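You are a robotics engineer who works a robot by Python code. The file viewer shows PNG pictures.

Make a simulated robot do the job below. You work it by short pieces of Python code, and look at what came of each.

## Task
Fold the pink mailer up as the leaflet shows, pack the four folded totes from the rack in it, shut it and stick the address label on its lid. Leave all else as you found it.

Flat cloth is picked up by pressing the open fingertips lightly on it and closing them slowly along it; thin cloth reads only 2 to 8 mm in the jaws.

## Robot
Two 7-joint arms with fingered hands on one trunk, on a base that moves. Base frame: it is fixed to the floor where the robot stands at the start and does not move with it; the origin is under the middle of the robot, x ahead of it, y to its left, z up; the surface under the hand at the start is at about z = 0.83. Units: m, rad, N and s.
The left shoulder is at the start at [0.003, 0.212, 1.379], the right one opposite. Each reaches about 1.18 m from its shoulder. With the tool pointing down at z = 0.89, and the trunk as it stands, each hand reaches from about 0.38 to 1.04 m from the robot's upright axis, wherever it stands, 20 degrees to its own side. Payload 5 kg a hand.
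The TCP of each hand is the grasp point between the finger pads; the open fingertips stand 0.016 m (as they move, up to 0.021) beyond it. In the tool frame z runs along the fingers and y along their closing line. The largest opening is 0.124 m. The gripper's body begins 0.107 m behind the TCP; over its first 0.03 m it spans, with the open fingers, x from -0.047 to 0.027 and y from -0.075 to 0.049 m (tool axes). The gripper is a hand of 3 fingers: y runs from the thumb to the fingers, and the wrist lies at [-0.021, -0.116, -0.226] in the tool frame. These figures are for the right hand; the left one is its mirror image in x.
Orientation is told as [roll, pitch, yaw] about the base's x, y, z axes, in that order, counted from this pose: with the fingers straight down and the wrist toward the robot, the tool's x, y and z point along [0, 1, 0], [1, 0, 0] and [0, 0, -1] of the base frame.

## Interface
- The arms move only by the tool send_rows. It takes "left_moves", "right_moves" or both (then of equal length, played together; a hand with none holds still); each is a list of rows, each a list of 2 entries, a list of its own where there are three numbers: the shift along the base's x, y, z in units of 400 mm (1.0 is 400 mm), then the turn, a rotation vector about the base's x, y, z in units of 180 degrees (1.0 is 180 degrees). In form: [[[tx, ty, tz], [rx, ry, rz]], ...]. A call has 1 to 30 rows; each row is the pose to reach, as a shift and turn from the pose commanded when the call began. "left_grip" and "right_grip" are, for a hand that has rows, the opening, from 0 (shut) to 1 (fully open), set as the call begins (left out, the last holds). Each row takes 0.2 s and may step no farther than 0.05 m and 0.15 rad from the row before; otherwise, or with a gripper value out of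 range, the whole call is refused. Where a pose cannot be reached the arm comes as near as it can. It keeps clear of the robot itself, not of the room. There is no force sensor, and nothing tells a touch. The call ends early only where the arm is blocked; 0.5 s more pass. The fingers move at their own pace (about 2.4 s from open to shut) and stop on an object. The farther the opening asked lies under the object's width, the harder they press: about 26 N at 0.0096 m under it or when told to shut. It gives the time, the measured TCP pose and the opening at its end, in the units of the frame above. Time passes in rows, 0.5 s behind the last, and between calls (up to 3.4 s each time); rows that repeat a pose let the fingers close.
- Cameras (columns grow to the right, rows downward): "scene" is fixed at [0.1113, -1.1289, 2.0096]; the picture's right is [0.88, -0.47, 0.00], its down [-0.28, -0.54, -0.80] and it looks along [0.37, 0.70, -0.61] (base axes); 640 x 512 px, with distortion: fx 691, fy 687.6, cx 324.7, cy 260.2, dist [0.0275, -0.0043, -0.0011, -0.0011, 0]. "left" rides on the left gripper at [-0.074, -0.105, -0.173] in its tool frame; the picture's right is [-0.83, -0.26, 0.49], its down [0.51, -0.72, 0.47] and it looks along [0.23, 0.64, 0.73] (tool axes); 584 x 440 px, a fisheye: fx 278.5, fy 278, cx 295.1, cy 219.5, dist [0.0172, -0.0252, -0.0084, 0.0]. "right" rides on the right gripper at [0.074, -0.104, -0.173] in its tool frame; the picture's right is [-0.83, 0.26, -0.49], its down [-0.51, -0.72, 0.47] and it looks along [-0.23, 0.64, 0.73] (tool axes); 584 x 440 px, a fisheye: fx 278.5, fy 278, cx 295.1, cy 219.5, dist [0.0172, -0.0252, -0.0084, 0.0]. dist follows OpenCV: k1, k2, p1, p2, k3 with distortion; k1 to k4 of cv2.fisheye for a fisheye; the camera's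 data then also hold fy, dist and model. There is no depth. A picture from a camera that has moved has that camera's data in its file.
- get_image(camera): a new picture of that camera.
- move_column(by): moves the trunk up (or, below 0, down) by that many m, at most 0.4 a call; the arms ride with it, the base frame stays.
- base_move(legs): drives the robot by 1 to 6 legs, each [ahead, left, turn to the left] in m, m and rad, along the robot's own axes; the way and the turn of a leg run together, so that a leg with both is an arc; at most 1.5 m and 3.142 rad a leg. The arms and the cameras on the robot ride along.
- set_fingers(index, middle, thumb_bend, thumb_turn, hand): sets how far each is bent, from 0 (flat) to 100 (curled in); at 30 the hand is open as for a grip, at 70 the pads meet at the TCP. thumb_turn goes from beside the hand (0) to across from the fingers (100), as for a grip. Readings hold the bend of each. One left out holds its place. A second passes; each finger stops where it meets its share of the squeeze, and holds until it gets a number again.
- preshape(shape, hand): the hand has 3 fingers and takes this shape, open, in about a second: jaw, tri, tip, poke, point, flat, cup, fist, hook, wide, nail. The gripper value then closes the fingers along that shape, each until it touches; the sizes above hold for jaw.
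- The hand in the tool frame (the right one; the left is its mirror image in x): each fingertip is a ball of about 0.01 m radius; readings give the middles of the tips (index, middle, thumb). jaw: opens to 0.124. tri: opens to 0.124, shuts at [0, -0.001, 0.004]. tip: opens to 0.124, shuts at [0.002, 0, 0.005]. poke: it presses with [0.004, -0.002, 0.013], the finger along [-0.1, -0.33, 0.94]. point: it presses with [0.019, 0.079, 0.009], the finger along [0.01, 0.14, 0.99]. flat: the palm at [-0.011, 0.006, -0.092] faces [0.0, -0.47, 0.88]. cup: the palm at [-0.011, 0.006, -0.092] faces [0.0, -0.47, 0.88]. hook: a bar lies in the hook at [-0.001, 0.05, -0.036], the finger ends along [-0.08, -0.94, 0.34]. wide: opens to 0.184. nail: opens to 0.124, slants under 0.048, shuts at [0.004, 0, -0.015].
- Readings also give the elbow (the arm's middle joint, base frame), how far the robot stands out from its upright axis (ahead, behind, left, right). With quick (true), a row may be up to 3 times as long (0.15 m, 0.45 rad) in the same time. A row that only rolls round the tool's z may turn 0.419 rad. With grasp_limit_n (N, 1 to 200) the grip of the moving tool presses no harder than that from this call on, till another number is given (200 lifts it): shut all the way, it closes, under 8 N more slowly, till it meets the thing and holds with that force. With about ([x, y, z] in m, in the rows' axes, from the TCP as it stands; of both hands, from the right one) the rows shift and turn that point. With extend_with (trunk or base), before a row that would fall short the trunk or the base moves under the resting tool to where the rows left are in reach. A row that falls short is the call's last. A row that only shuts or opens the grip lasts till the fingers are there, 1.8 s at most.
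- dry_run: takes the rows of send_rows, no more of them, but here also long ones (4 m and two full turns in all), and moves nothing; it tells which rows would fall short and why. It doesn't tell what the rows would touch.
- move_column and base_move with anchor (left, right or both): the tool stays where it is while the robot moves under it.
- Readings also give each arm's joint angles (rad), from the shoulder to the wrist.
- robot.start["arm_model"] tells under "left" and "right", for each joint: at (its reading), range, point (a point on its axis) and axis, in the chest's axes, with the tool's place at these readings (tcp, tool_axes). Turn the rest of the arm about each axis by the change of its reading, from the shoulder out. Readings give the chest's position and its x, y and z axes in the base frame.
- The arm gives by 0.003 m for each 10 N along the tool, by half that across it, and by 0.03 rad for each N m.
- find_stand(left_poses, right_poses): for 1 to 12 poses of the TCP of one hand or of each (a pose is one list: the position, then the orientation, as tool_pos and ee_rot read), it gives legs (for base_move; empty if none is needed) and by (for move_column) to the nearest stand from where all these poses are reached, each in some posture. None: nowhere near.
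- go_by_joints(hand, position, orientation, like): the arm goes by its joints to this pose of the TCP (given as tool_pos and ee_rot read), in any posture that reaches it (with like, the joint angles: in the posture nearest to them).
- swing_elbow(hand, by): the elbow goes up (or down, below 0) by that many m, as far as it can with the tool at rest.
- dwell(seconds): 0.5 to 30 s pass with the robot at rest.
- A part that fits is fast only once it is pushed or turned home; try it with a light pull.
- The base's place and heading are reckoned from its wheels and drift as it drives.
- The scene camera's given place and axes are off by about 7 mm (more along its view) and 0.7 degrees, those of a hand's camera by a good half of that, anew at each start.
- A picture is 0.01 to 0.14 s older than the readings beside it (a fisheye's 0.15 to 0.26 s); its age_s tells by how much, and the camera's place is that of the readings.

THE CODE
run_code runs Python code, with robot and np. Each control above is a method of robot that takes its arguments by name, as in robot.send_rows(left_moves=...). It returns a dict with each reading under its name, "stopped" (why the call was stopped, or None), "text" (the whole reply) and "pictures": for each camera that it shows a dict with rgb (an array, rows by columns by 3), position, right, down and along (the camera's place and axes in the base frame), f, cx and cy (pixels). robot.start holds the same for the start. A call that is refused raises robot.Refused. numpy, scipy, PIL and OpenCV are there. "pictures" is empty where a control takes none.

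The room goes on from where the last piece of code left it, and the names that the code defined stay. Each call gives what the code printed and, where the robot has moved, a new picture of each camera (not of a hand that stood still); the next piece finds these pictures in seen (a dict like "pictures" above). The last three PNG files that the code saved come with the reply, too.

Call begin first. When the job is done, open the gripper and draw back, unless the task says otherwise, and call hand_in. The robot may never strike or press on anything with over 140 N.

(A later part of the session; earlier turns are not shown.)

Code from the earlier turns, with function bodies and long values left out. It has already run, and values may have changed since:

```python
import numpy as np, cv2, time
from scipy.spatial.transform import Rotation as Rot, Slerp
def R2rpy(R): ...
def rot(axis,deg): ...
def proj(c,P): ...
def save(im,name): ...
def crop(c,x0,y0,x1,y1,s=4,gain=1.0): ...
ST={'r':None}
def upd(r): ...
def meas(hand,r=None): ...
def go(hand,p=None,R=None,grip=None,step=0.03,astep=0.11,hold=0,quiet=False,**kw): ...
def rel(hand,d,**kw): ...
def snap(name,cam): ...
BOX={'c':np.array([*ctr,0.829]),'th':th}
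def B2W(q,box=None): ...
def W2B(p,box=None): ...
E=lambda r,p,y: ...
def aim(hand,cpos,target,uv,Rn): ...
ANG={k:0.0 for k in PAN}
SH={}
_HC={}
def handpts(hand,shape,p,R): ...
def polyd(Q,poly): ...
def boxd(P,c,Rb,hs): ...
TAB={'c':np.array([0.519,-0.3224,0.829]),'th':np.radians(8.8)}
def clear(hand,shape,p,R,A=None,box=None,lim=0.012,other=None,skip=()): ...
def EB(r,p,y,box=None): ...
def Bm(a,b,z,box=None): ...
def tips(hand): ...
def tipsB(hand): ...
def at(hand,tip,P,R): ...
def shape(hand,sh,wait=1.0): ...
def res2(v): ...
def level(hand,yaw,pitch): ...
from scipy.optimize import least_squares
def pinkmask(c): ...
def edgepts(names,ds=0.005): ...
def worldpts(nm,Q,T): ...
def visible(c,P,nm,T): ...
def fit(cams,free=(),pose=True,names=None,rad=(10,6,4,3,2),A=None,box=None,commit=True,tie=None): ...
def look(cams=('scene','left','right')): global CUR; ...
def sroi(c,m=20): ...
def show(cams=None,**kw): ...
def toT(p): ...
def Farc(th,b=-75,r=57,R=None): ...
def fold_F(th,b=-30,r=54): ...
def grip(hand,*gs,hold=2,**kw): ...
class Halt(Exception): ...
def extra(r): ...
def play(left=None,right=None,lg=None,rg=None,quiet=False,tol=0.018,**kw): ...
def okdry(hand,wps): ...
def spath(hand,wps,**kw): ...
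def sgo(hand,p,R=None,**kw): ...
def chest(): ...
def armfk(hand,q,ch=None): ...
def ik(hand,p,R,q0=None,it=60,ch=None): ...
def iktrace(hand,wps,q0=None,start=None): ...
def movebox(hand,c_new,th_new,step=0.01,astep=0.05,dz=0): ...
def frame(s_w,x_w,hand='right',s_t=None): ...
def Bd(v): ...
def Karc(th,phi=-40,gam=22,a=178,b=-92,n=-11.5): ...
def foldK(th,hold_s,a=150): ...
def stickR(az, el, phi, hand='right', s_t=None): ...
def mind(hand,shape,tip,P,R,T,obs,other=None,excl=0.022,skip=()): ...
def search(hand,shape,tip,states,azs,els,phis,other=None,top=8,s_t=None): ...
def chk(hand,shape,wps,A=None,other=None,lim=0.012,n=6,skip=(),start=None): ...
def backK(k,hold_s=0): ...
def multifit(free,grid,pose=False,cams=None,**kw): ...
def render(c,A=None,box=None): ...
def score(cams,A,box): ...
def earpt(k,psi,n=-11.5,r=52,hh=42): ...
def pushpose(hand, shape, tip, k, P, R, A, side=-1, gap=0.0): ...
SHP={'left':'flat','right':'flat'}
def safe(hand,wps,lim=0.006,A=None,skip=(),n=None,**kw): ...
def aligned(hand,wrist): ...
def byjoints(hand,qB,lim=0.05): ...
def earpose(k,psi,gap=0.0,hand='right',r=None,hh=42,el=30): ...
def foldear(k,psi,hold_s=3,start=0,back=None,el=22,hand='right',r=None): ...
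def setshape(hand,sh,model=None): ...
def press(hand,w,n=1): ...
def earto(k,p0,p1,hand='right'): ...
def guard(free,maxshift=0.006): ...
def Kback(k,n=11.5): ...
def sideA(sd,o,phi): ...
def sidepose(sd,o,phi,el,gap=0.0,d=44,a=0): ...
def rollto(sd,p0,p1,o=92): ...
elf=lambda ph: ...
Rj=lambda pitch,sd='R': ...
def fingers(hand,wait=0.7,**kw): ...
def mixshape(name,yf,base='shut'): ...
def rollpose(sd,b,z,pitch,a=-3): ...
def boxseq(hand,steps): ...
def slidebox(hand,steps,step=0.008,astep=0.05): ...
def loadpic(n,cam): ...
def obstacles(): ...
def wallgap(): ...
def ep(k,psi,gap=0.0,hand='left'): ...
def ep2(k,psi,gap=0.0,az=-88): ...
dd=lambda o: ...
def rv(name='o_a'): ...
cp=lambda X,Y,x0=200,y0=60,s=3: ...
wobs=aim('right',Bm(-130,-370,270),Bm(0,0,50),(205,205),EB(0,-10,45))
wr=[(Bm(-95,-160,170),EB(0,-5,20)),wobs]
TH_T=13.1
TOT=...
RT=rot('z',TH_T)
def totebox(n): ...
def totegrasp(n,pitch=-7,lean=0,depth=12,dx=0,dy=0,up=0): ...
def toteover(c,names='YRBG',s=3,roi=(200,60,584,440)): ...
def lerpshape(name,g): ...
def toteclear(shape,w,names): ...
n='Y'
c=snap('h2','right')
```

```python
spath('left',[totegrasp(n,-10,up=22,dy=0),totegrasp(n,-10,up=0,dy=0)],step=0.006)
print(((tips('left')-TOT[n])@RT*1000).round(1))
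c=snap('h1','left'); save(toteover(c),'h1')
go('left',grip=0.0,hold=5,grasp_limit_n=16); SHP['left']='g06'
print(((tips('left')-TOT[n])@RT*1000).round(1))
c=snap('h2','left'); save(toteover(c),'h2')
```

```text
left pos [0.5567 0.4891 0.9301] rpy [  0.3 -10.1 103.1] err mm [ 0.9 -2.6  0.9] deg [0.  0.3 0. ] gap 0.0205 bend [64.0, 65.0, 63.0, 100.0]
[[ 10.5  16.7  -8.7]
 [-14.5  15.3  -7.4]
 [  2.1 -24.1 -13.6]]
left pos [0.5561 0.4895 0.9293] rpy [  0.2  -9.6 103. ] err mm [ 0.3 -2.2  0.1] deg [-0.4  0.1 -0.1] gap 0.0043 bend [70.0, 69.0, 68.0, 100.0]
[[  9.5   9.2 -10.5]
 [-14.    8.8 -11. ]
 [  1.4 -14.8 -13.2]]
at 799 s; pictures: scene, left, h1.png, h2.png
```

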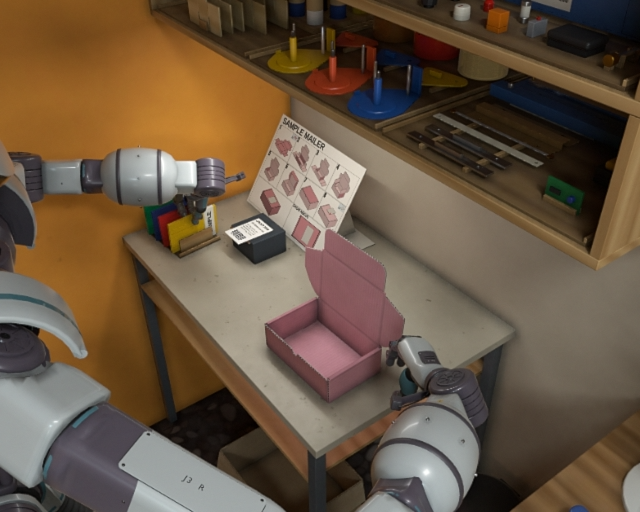

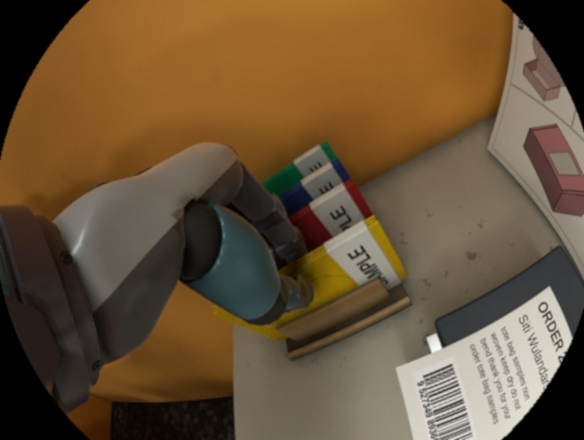

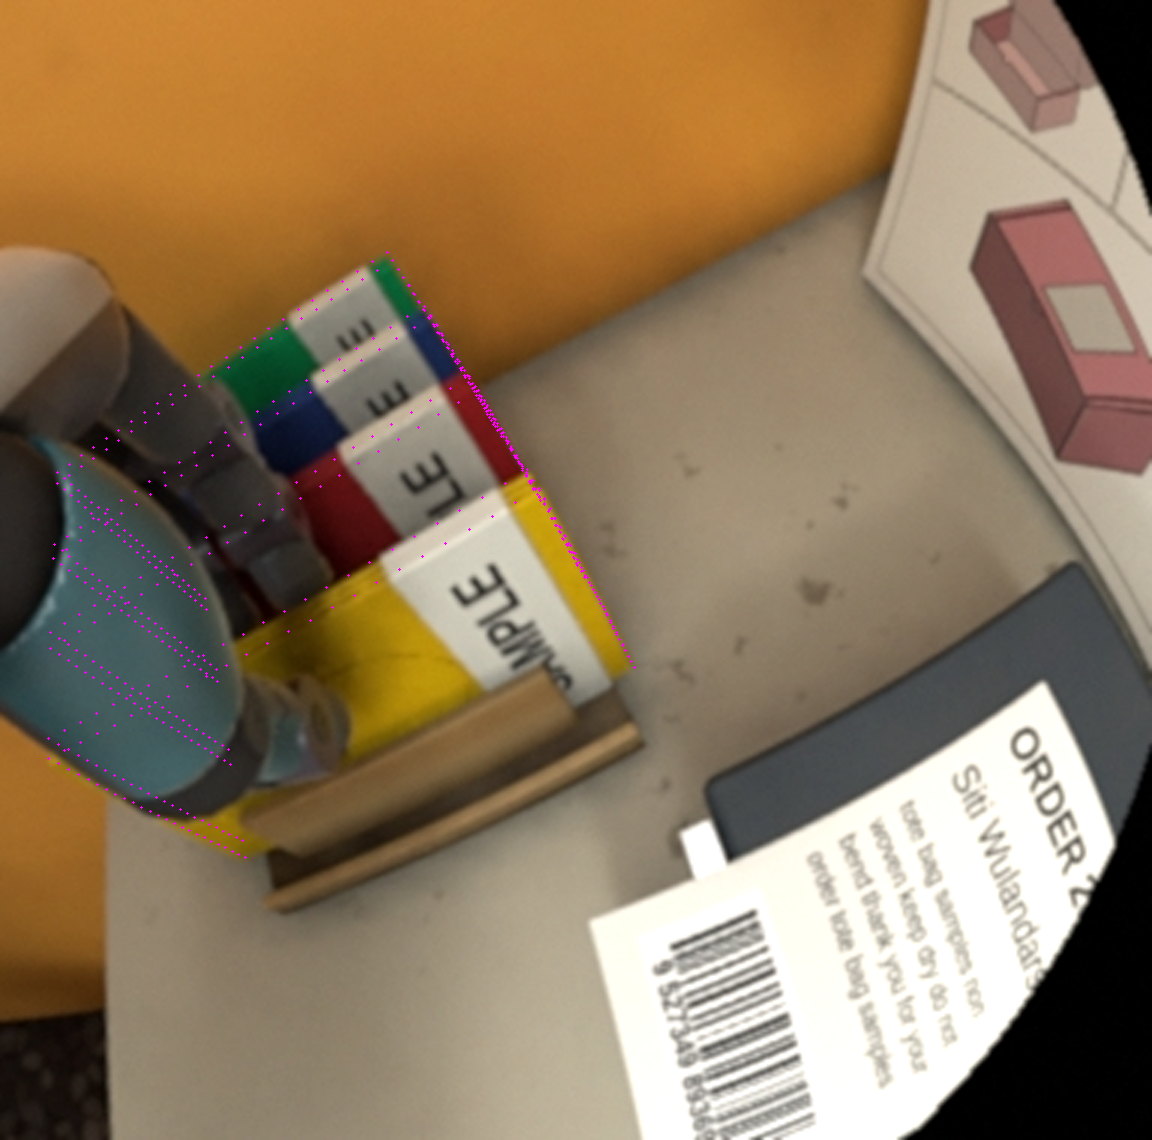

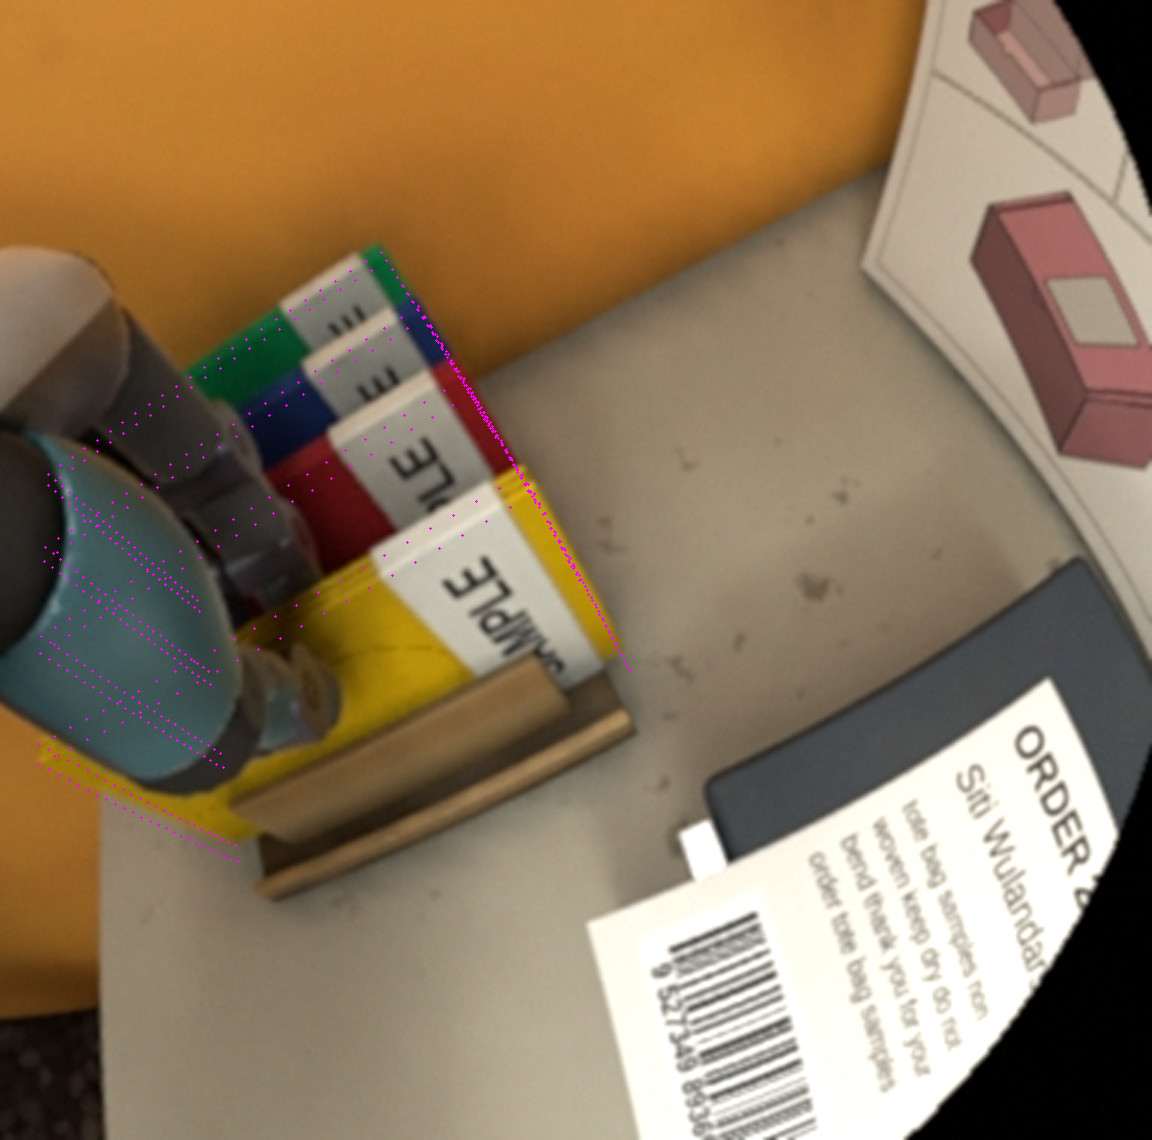

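```python
rel('left',[0,0,0.02],step=0.005)
c=snap('h1','left'); save(toteover(c),'h1')
c=snap('h2','right'); save(crop(c,120,20,260,150,s=6,gain=1.3),'h2')
```

```text
left pos [0.5556 0.4906 0.9505] rpy [  0.2  -9.6 103. ] err mm [-0.2 -1.1  1.3] deg [-0.4  0.1 -0.1] gap 0.0042 bend [70.0, 69.0, 68.0, 100.0]
at 801 s; pictures: scene, left, h1.png, h2.png
```

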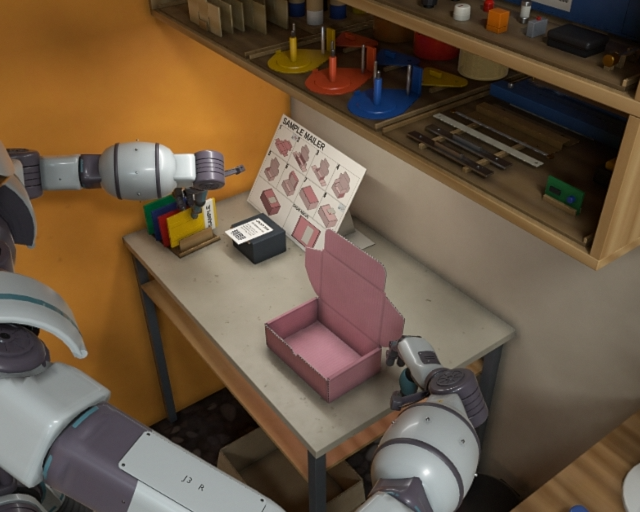

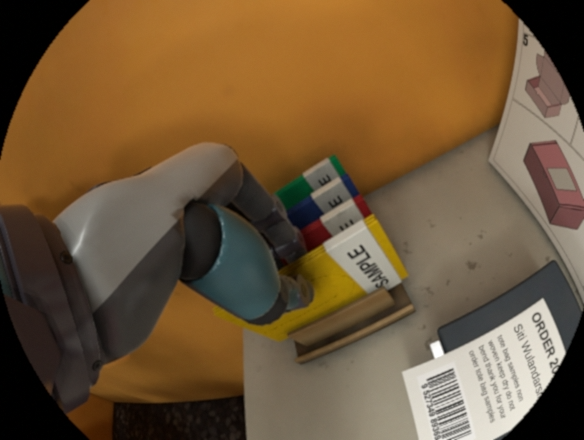

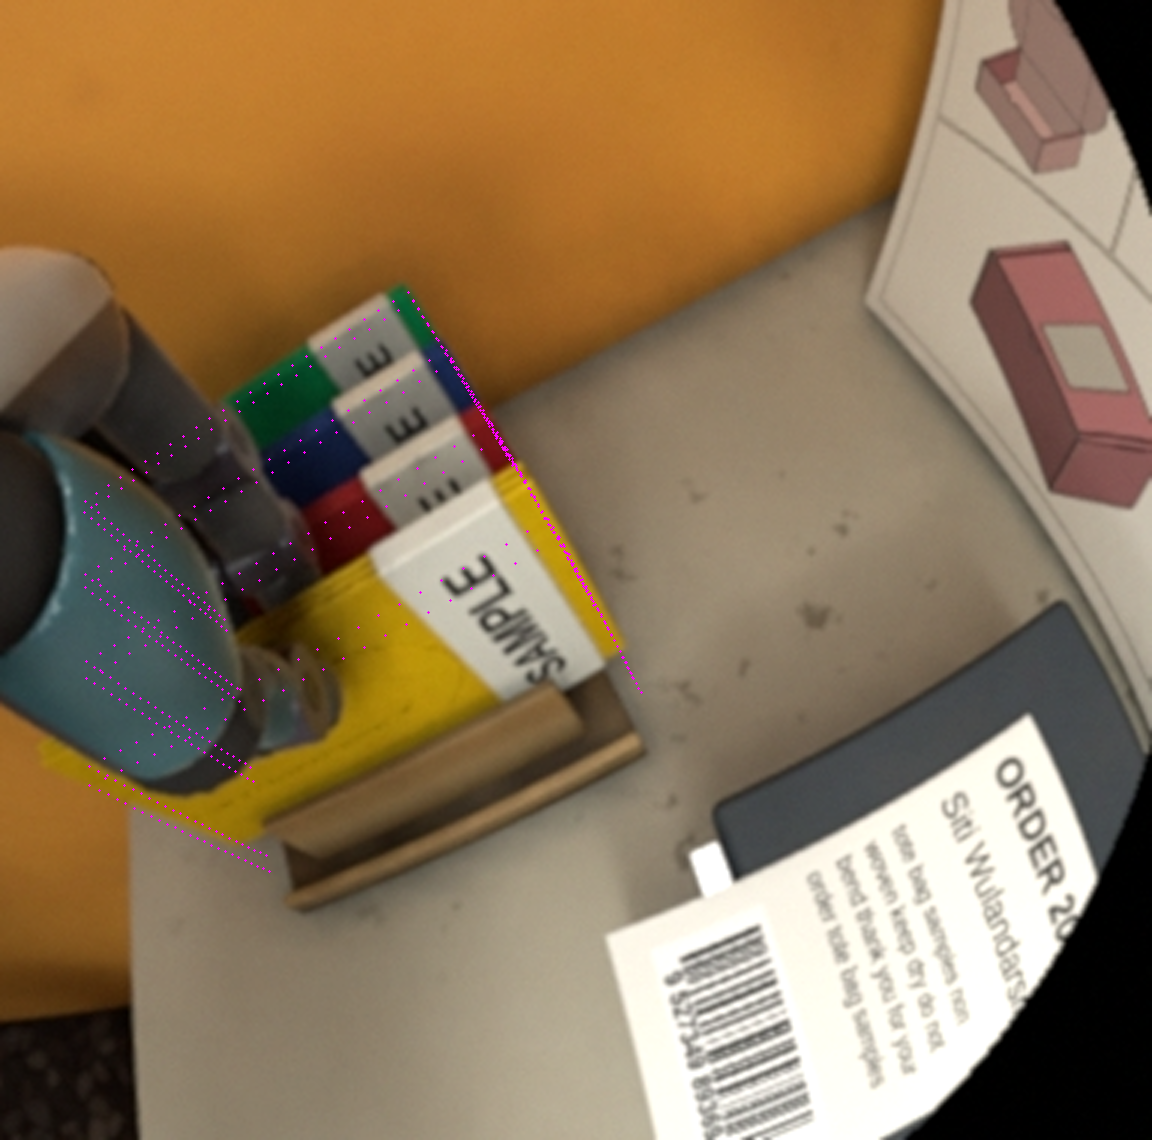

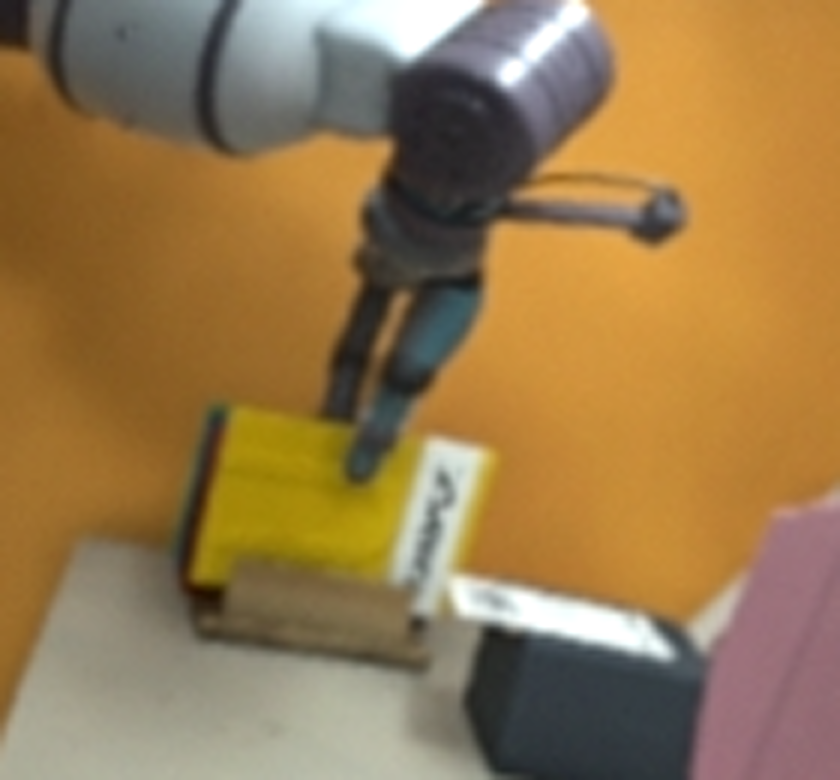

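```python
G0=totegrasp('Y',-10)
def carry():
    return [(np.array([0.53,0.36,1.03]),E(0,-10,80)),(np.array([0.555,0.16,1.03]),E(0,-12,45)),(Bm(-20,0,195),EB(0,-20,0))]
rel('left',[0,0,0.075],step=0.015)
c=snap('h1','left'); save(toteover(c),'h1')
wp=carry(); iktrace('left',wp); chk('left','g06',wp,other=(SHP['right'],*meas('right')),lim=0.03)
for w in wp: spath('left',[w],step=0.025,astep=0.1); wallgap()
upd(robot.dwell(seconds=0.5)); look(); show(['left','right'])
```

```text
left pos [0.5561 0.491  1.0244] rpy [ 1.00e-01 -9.60e+00  1.03e+02] err mm [ 0.3 -0.7  0.2] deg [-0.4  0.  -0.1] gap 0.0042 bend [70.0, 69.0, 68.0, 100.0]
  q [ 0.91  1.36 -1.04  2.11  0.61 -1.87  2.06] err 0.000 margin 0.06 elbow [0.13 0.48 1.3 ] wrist [0.48 0.21 1.23]
  q [ 1.22  1.19 -1.44  2.33  0.43 -1.77  1.9 ] err 0.000 margin 0.15 elbow [0.22 0.45 1.28] wrist [0.43 0.06 1.23]
  q [ 1.38  0.77 -1.66  2.22  0.21 -1.6   1.71] err 0.000 margin 0.18 elbow [0.38 0.32 1.26] wrist [ 0.45 -0.11  1.2 ]
chk left {}
left pos [0.5295 0.3594 1.0307] rpy [ 0.1 -9.9 80. ] err mm [-0.5 -0.6  0.7] deg [-0.1  0.1  0. ] gap 0.0042 bend [70.0, 69.0, 68.0, 100.0]
elbow [0.1213 0.4678 1.2477] wall gap 0.062
left pos [0.5547 0.1595 1.0309] rpy [  0.5 -12.   44.7] err mm [-0.3 -0.5  0.9] deg [ 0.3  0.3 -0.2] gap 0.0042 bend [70.0, 69.0, 68.0, 100.0]
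elbow [0.1787 0.4282 1.1785] wall gap 0.109
left pos [ 0.6345 -0.0996  1.0247] rpy [  0.2 -19.8  10.8] err mm [-1.2 -1.5 -0.8] deg [0.1 0.2 0.2] gap 0.0049 bend [70.0, 70.0, 68.0, 100.0]
elbow [0.3051 0.2975 1.1031] wall gap 0.257
at 809 s; pictures: scene, left, h1.png, o_left.png, o_right.png
```

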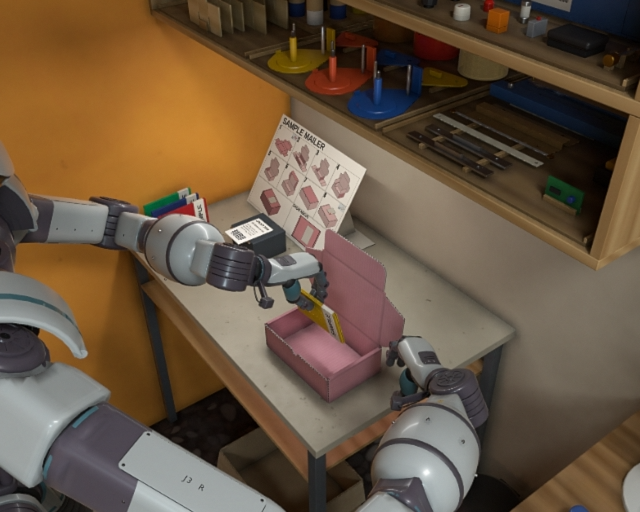

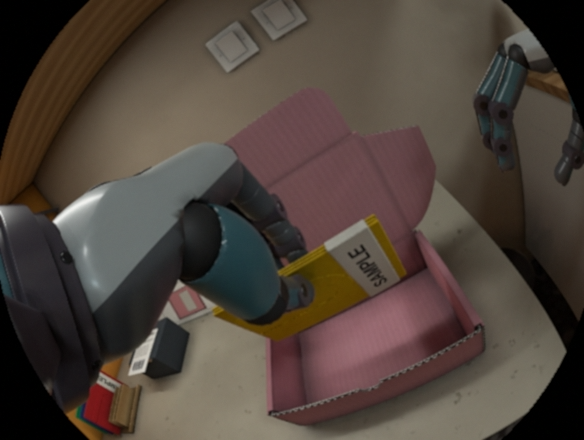

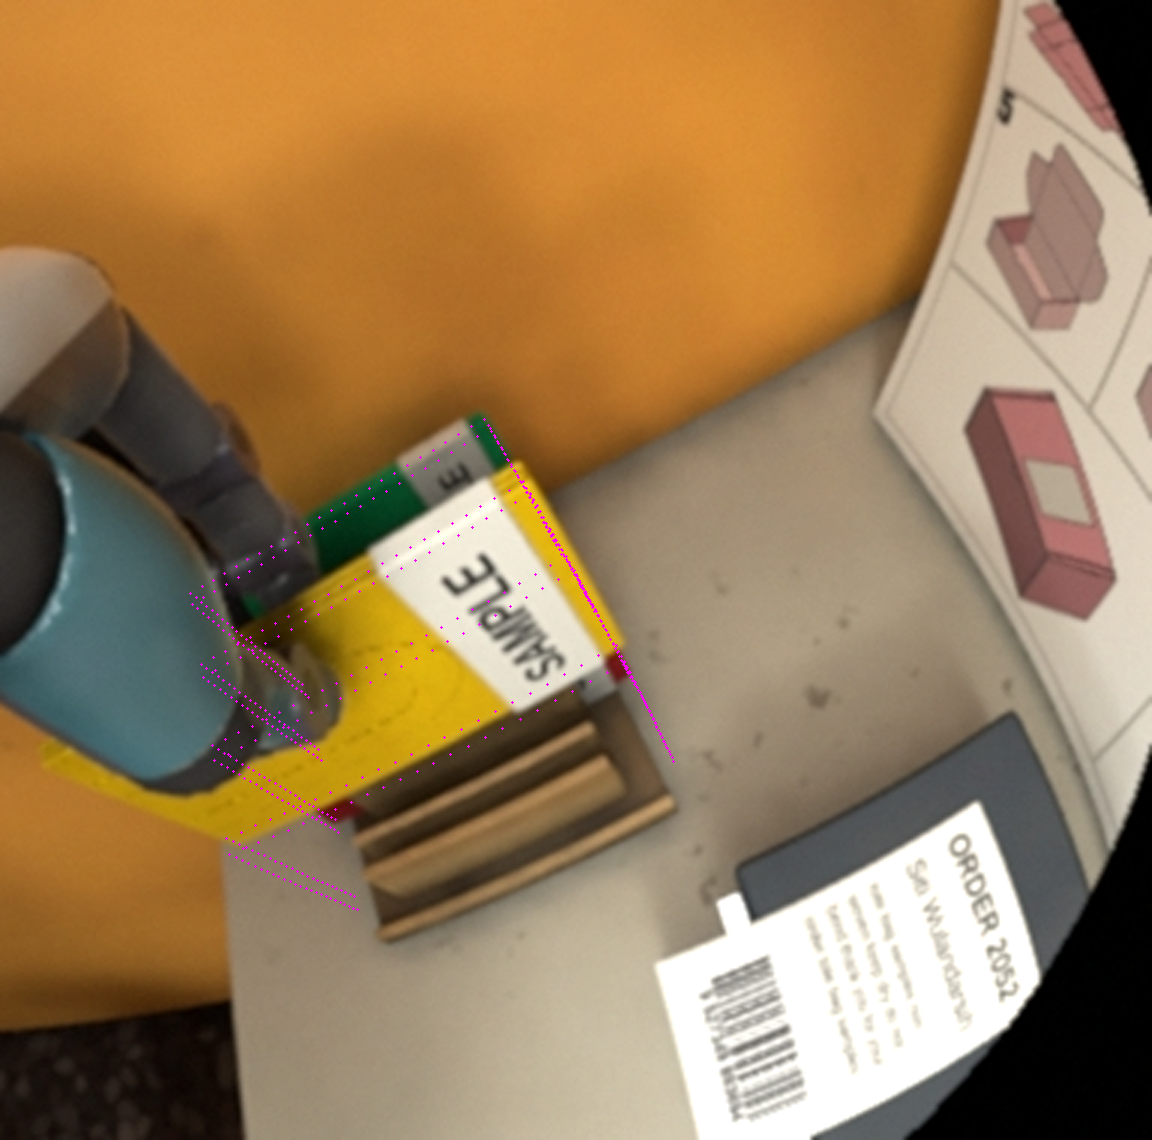

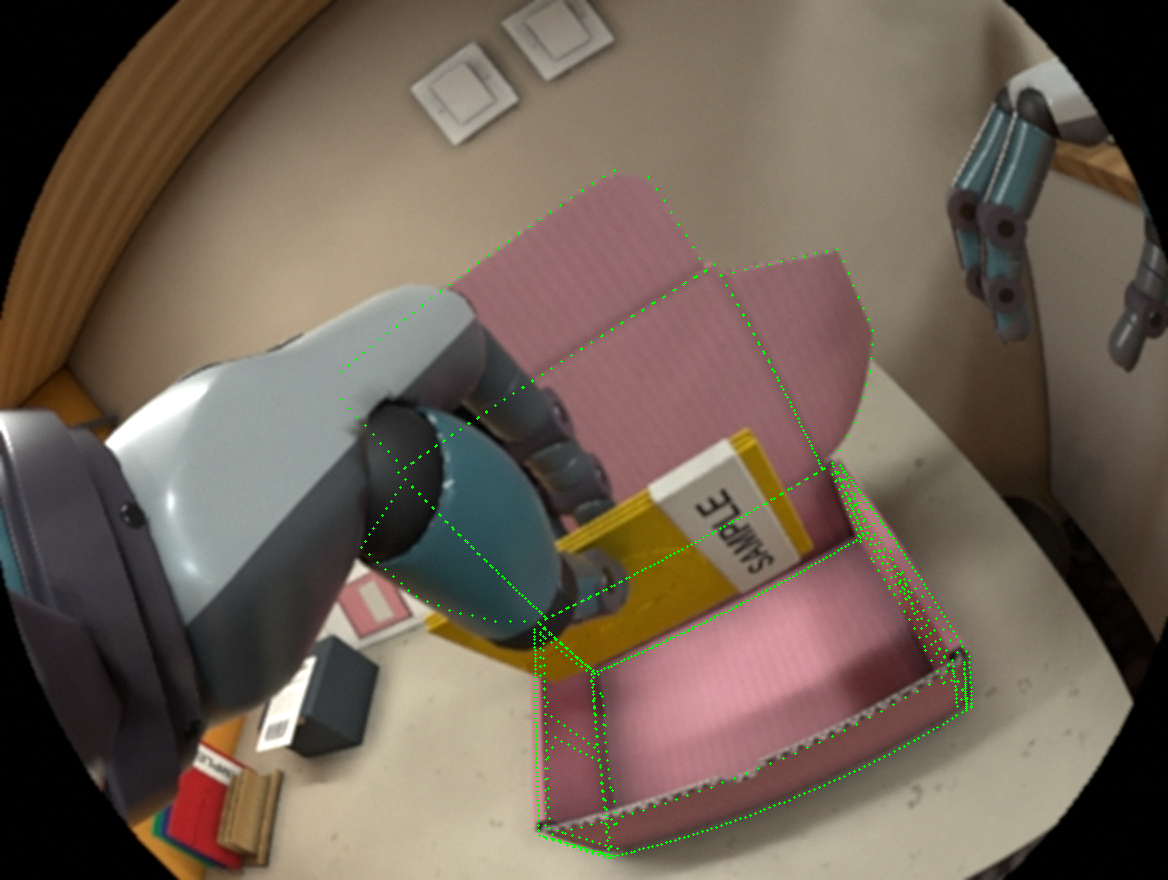

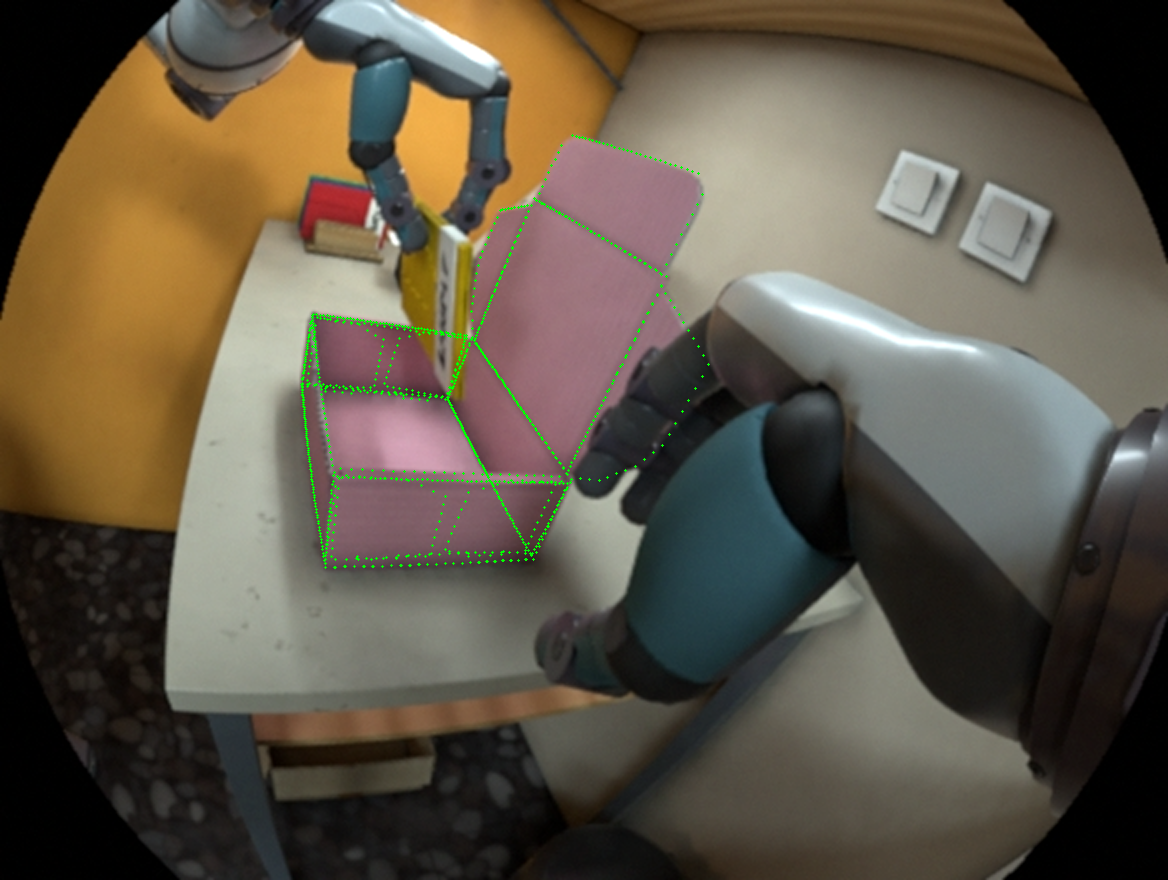

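```python
h2=lambda X,Y:((X+0.5)/2-0.5,(Y+0.5)/2-0.5)
def fittote(obs,dims=False):
    # tote frame in the tool: origin top middle, x to the band end, y to the fingers, z up
    p,R=meas('left'); Rg=np.diag([-1,1,-1.]); t0=np.array([-0.0015,0,-0.008])
    def f(v):
        Rt=Rg@Rot.from_rotvec(v[3:6]).as_matrix(); t=t0+v[:3]/1000; L,Hh=(0.077+v[6]/1000,0.1+v[7]/1000)
        return Rt,t,L,Hh
    def rs(v):
        Rt,t,L,Hh=f(v); out=[proj(c,p+R@(t+Rt@np.array([sx*L,sy*0.0035,-bz*Hh])))[0]-uv for c,(sx,sy,bz),uv in obs]
        return np.concatenate(out+[v[:3]*0.1,v[6:]*(0.1 if dims else 5)])
    s=least_squares(rs,np.zeros(8)); Rt,t,L,Hh=f(s.x)
    print('t',(t*1000).round(1),'rot',np.degrees(s.x[3:6]).round(1),'L,H',round(2000*L,1),round(Hh*1000,1),'res',np.abs(rs(s.x)[:2*len(obs)]).max().round(1)); return Rt,t
cl,cr=CUR['left'],CUR['right']
ob=[(cl,(1,-1,0),h2(752,437)),(cl,(1,1,0),h2(746,428)),(cl,(1,-1,1),h2(813,552)),(cl,(-1,-1,0),h2(427,629)),(cl,(-1,-1,1),h2(547,682))]
fittote(ob)
HT=fittote(ob+[(cr,(1,-1,0),h2(459,243)),(cr,(1,1,0),h2(472,242)),(cr,(1,-1,1),h2(451,399)),(cr,(1,1,1),h2(463,398))],True)
print(np.array(ST['r']['left_fingertips'])*1000)
```

```text
t [ 2.5  3.4 -9.6] rot [-5.8  1.   1.7] L,H 154.1 100.0 res 2.9
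t [  3.5   2.  -11.1] rot [-6.  -0.3  0.2] L,H 155.4 99.5 res 3.2
[[ -8.8  10.6   5.1]
 [ 15.   10.1   4.1]
 [ -0.1 -12.6   3.4]]
at 809 s; pictures: none, as the robot has not moved
```

```python
def toteplace(HT,tau,ap,z,b=0):
    s,c=np.sin(np.radians(tau)),np.cos(np.radians(tau))
    Rw=rot('z',np.degrees(BOX['th']))@np.array([[0,-1,0],[c,0,s],[-s,0,c]]).T
    o=Bm(ap,b,z)-Rw@np.array([0,-0.0035,-0.0995]); R=Rw@HT[0].T
    return (o-R@HT[1],R)
THO=(0,-30,3)
def lower(ap,z,b=0):
    out=[]
    for inc,pt,rr in ((48,-43,87),(42,-36,88),(36,-28,89),(30,-20,91),(25,-15,94),(20,-13,100),(16,-12,110)):
        s,c=np.sin(np.radians(inc)),np.cos(np.radians(inc))
        out.append(at('left',THO,Bm(ap-rr*c-10*s,b,z+rr*s-10*c),EB(0,pt,0)))
    return out
fit(list(CUR.values()),['F','K','lid'])
ap,zf=65,2.0
wp=[toteplace(HT,25,52,60),toteplace(HT,39,ap-3,zf+20),toteplace(HT,39,ap,zf+1)]
for w in wp: print((W2B(w[0])*1000).round(0),np.degrees(R2rpy(w[1])).round(0),clear('left','g06',*w,lim=0.02),clear('left','g30',*w,lim=0.02))
print((W2B(wp[-1][0]+wp[-1][1]@np.array([0,-0.030,0.003]))*1000).round(0))
for w in lower(ap,zf): print((W2B(w[0]+w[1]@np.array(THO)/1000)*1000).round(0),clear('left','g30',*w,lim=0.02))
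iktrace('left',wp+lower(ap,zf)[::3])
```

```text
fit: c [ 0.6577 -0.0939  0.8305] th 10.78 {'F': 86.9, 'K': 88.4, 'lid': -2.4} n 2430 med px 0.49 shift [2.3 0.5 0.1]
[ 17.  -3. 141.] [  0. -31.  11.] {} {}
[ 9. -3. 92.] [  1. -45.  10.] {} {}
[12. -3. 73.] [  1. -45.  10.] {'F': (14.6, 'thumb')} {'F': (10.3, 'thumb')}
[-8. -3. 50.]
[-1.  0. 60.] {}
[-7.  0. 53.] {}
[-13.   0.  46.] {}
[-19.  -0.  39.] {'lid': (19.1, 'middle')}
[-24.  -0.  33.] {'F': (19.4, 'thumb'), 'lid': (17.5, 'middle')}
[-32.   0.  27.] {'base': (14.1, 'thumb'), 'F': (11.9, 'thumb'), 'table': (15.9, 'thumb')}
[-43.   0.  23.] {'base': (10.0, 'thumb'), 'F': (1.2, 'thumb'), 'table': (11.8, 'thumb')}
  q [ 0.82  0.69 -1.19  2.08 -0.28 -1.47  1.42] err 0.000 margin 0.36 elbow [0.29 0.29 1.08] wrist [ 0.46 -0.11  1.11]
  q [ 0.72  0.67 -1.3   1.98 -0.7  -1.41  1.6 ] err 0.000 margin 0.47 elbow [0.26 0.29 1.05] wrist [ 0.43 -0.12  1.  ]
  q [ 0.71  0.66 -1.31  1.94 -0.72 -1.39  1.63] err 0.000 margin 0.58 elbow [0.25 0.28 1.05] wrist [ 0.43 -0.12  0.98]
  q [ 0.72  0.67 -1.28  1.95 -0.65 -1.38  1.61] err 0.000 margin 0.56 elbow [0.26 0.29 1.06] wrist [ 0.44 -0.11  1.  ]
  q [ 0.78  0.67 -1.2   1.97 -0.14 -1.39  1.43] err 0.000 margin 0.54 elbow [0.28 0.29 1.07] wrist [ 0.48 -0.11  1.05]
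  q [ 0.77  0.67 -1.18  1.97  0.   -1.41  1.39] err 0.000 margin 0.54 elbow [0.28 0.29 1.07] wrist [ 0.48 -0.11  1.06]
at 809 s; pictures: none, as the robot has not moved
```

```python
BOX['c']=np.array([0.6565,-0.0941,0.8305]); ANG.update(F=88,K=86.5,lid=0)
def lower(ap,z,b=0):
    out=[]
    for inc,pt,rr in ((41,-38,87),(36,-28,89),(30,-20,91),(25,-14,94),(20,-9,100),(17,-6,106),(16,-5,113)):
        s,c=np.sin(np.radians(inc)),np.cos(np.radians(inc))
        out.append(at('left',THO,Bm(ap-rr*c-10*s,b,z+rr*s-10*c),EB(0,pt,0)))
    return out
ap,zf=64,2.0
for w in lower(ap,zf): print((W2B(w[0]+w[1]@np.array(THO)/1000)*1000).round(0),clear('left','g30',*w,lim=0.02))
wp=[toteplace(HT,25,52,60),toteplace(HT,39,ap-3,zf+20)]
spath('left',wp,step=0.02); spath('left',[toteplace(HT,39,ap,zf+1)],step=0.005)
def two(n1='h1',n2='h2'):
    save(crop(snap('a','left'),200,100,584,440,s=3,gain=1.4),n1); save(crop(snap('b','right'),120,90,330,300,s=5,gain=1.3),n2)
two()
```

```text
[-8.  0. 52.] {'F': (17.2, 'thumb')}
[-14.   0.  46.] {}
[-20.  -0.  39.] {'F': (19.9, 'thumb')}
[-25.  -0.  33.] {'base': (20.0, 'thumb'), 'F': (18.4, 'thumb'), 'lid': (19.4, 'middle')}
[-33.   0.  27.] {'base': (14.1, 'thumb'), 'F': (14.1, 'thumb'), 'table': (15.9, 'thumb')}
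[-40.  -0.  23.] {'base': (10.7, 'thumb'), 'F': (9.6, 'thumb'), 'table': (12.5, 'thumb')}
[-47.  -0.  24.] {'base': (10.8, 'thumb'), 'F': (3.7, 'thumb'), 'table': (12.6, 'thumb')}
left pos [ 0.6643 -0.0965  0.9233] rpy [  0.6 -44.6  10.6] err mm [-0.2 -0.5  0.6] deg [-0.1  0.4  0.2] gap 0.0049 bend [70.0, 70.0, 68.0, 100.0]
left pos [ 0.6679 -0.0979  0.9042] rpy [  0.7 -44.6  10.5] err mm [ 0.4 -2.4  0.5] deg [0.1 0.4 0.2] gap 0.0032 bend [70.0, 69.0, 69.0, 100.0]
at 812 s; pictures: scene, left, h1.png, h2.png
```

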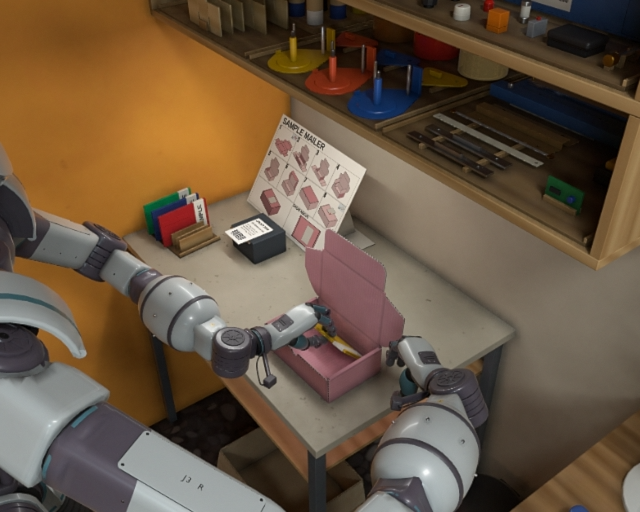

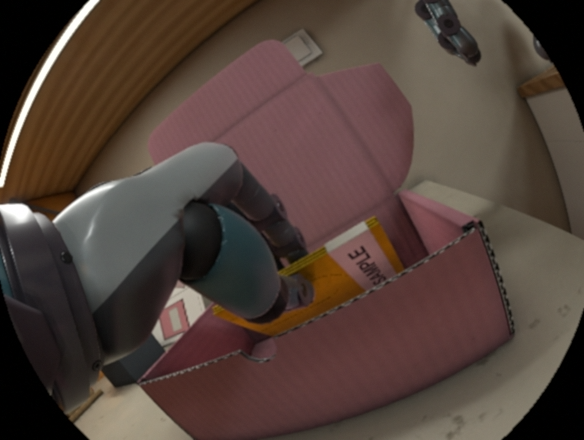

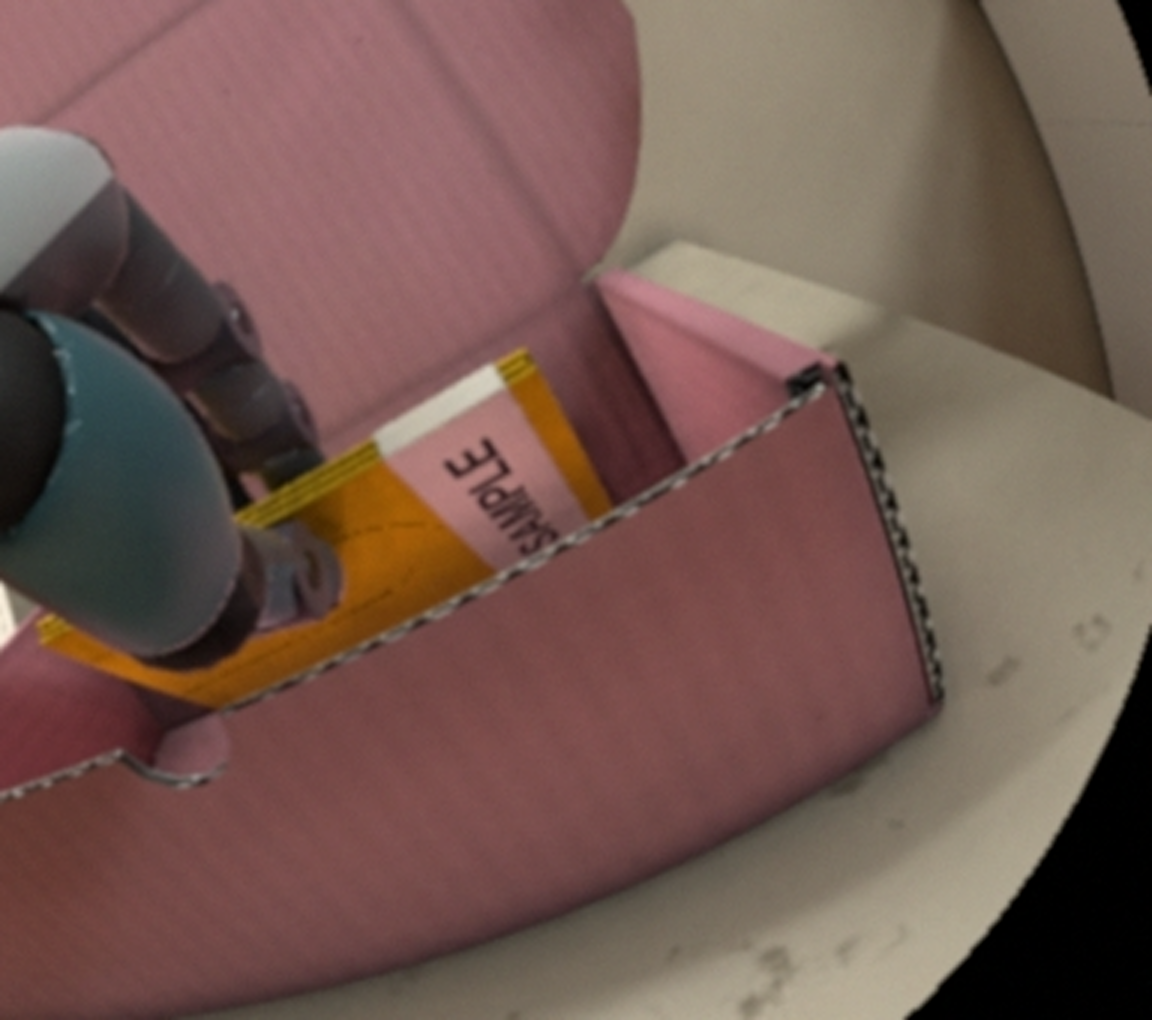

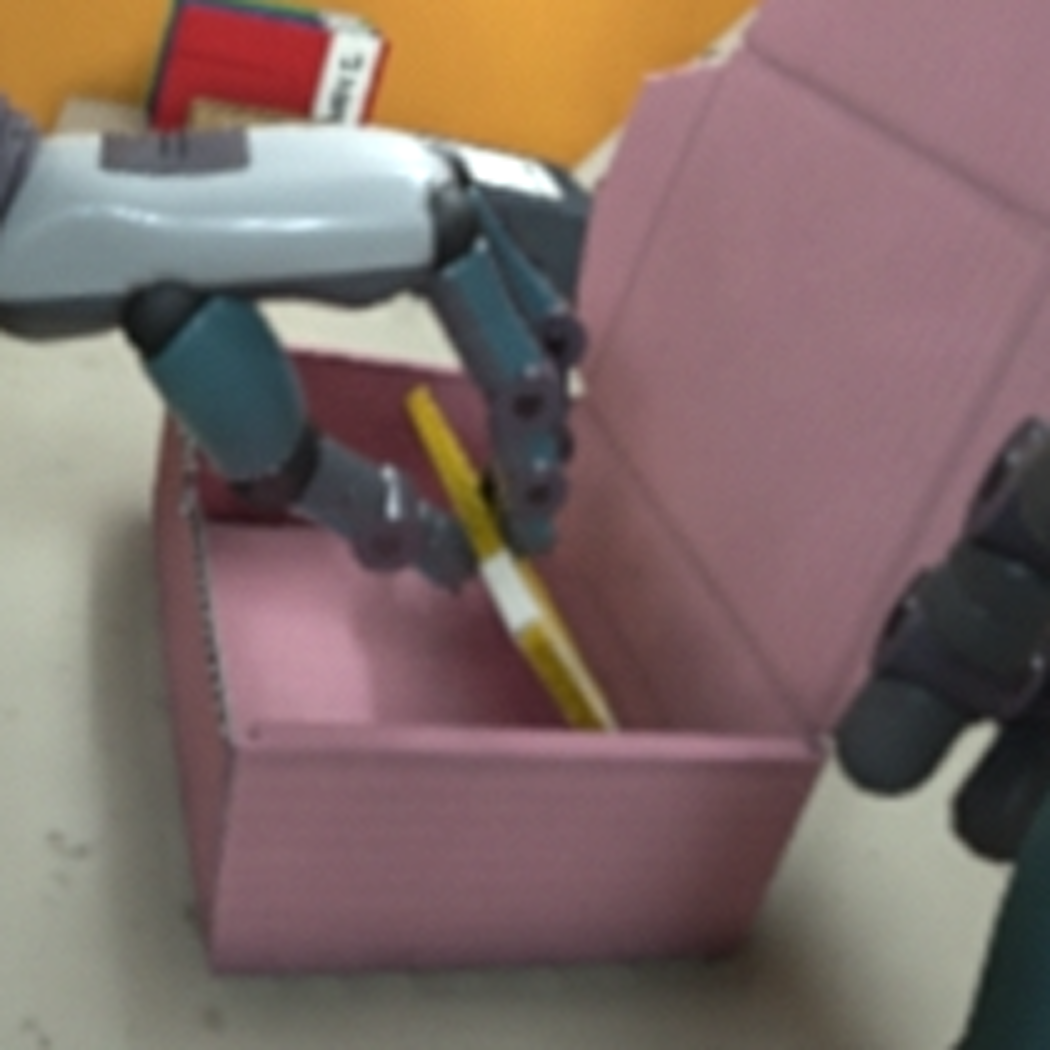

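```python
grip('left',0.15,0.30); SHP['left']='g30'
save(crop(snap('b','right'),120,90,330,300,s=4,gain=1.3),'h0')
L=lower(ap,zf)
spath('left',L[:4],step=0.006,astep=0.07); save(crop(snap('b','right'),120,90,330,300,s=4,gain=1.3),'h1')
spath('left',L[4:],step=0.005,astep=0.07); save(crop(snap('b','right'),120,90,330,300,s=4,gain=1.3),'h2')
```

```text
left gap 0.0354 [58.0, 58.0, 59.0, 100.0] [[-0.009, 0.0282, 0.0049], [0.0165, 0.0284, 0.0054], [0.0005, -0.0296, 0.0039]]
left pos [ 0.6592 -0.0941  0.8744] rpy [ -0.1 -13.8  10.7] err mm [-0.2 -0.6  1.1] deg [-0.1  0.2 -0.1] gap 0.0355 bend [58.0, 58.0, 59.0, 100.0]
left pos [ 0.6378 -0.0986  0.8617] rpy [-0.1 -4.8 10.6] err mm [-1.3 -1.2  2.1] deg [-0.1  0.2 -0.2] gap 0.0387 bend [58.0, 58.0, 57.0, 100.0]
at 820 s; pictures: scene, left, h0.png, h1.png, h2.png
```

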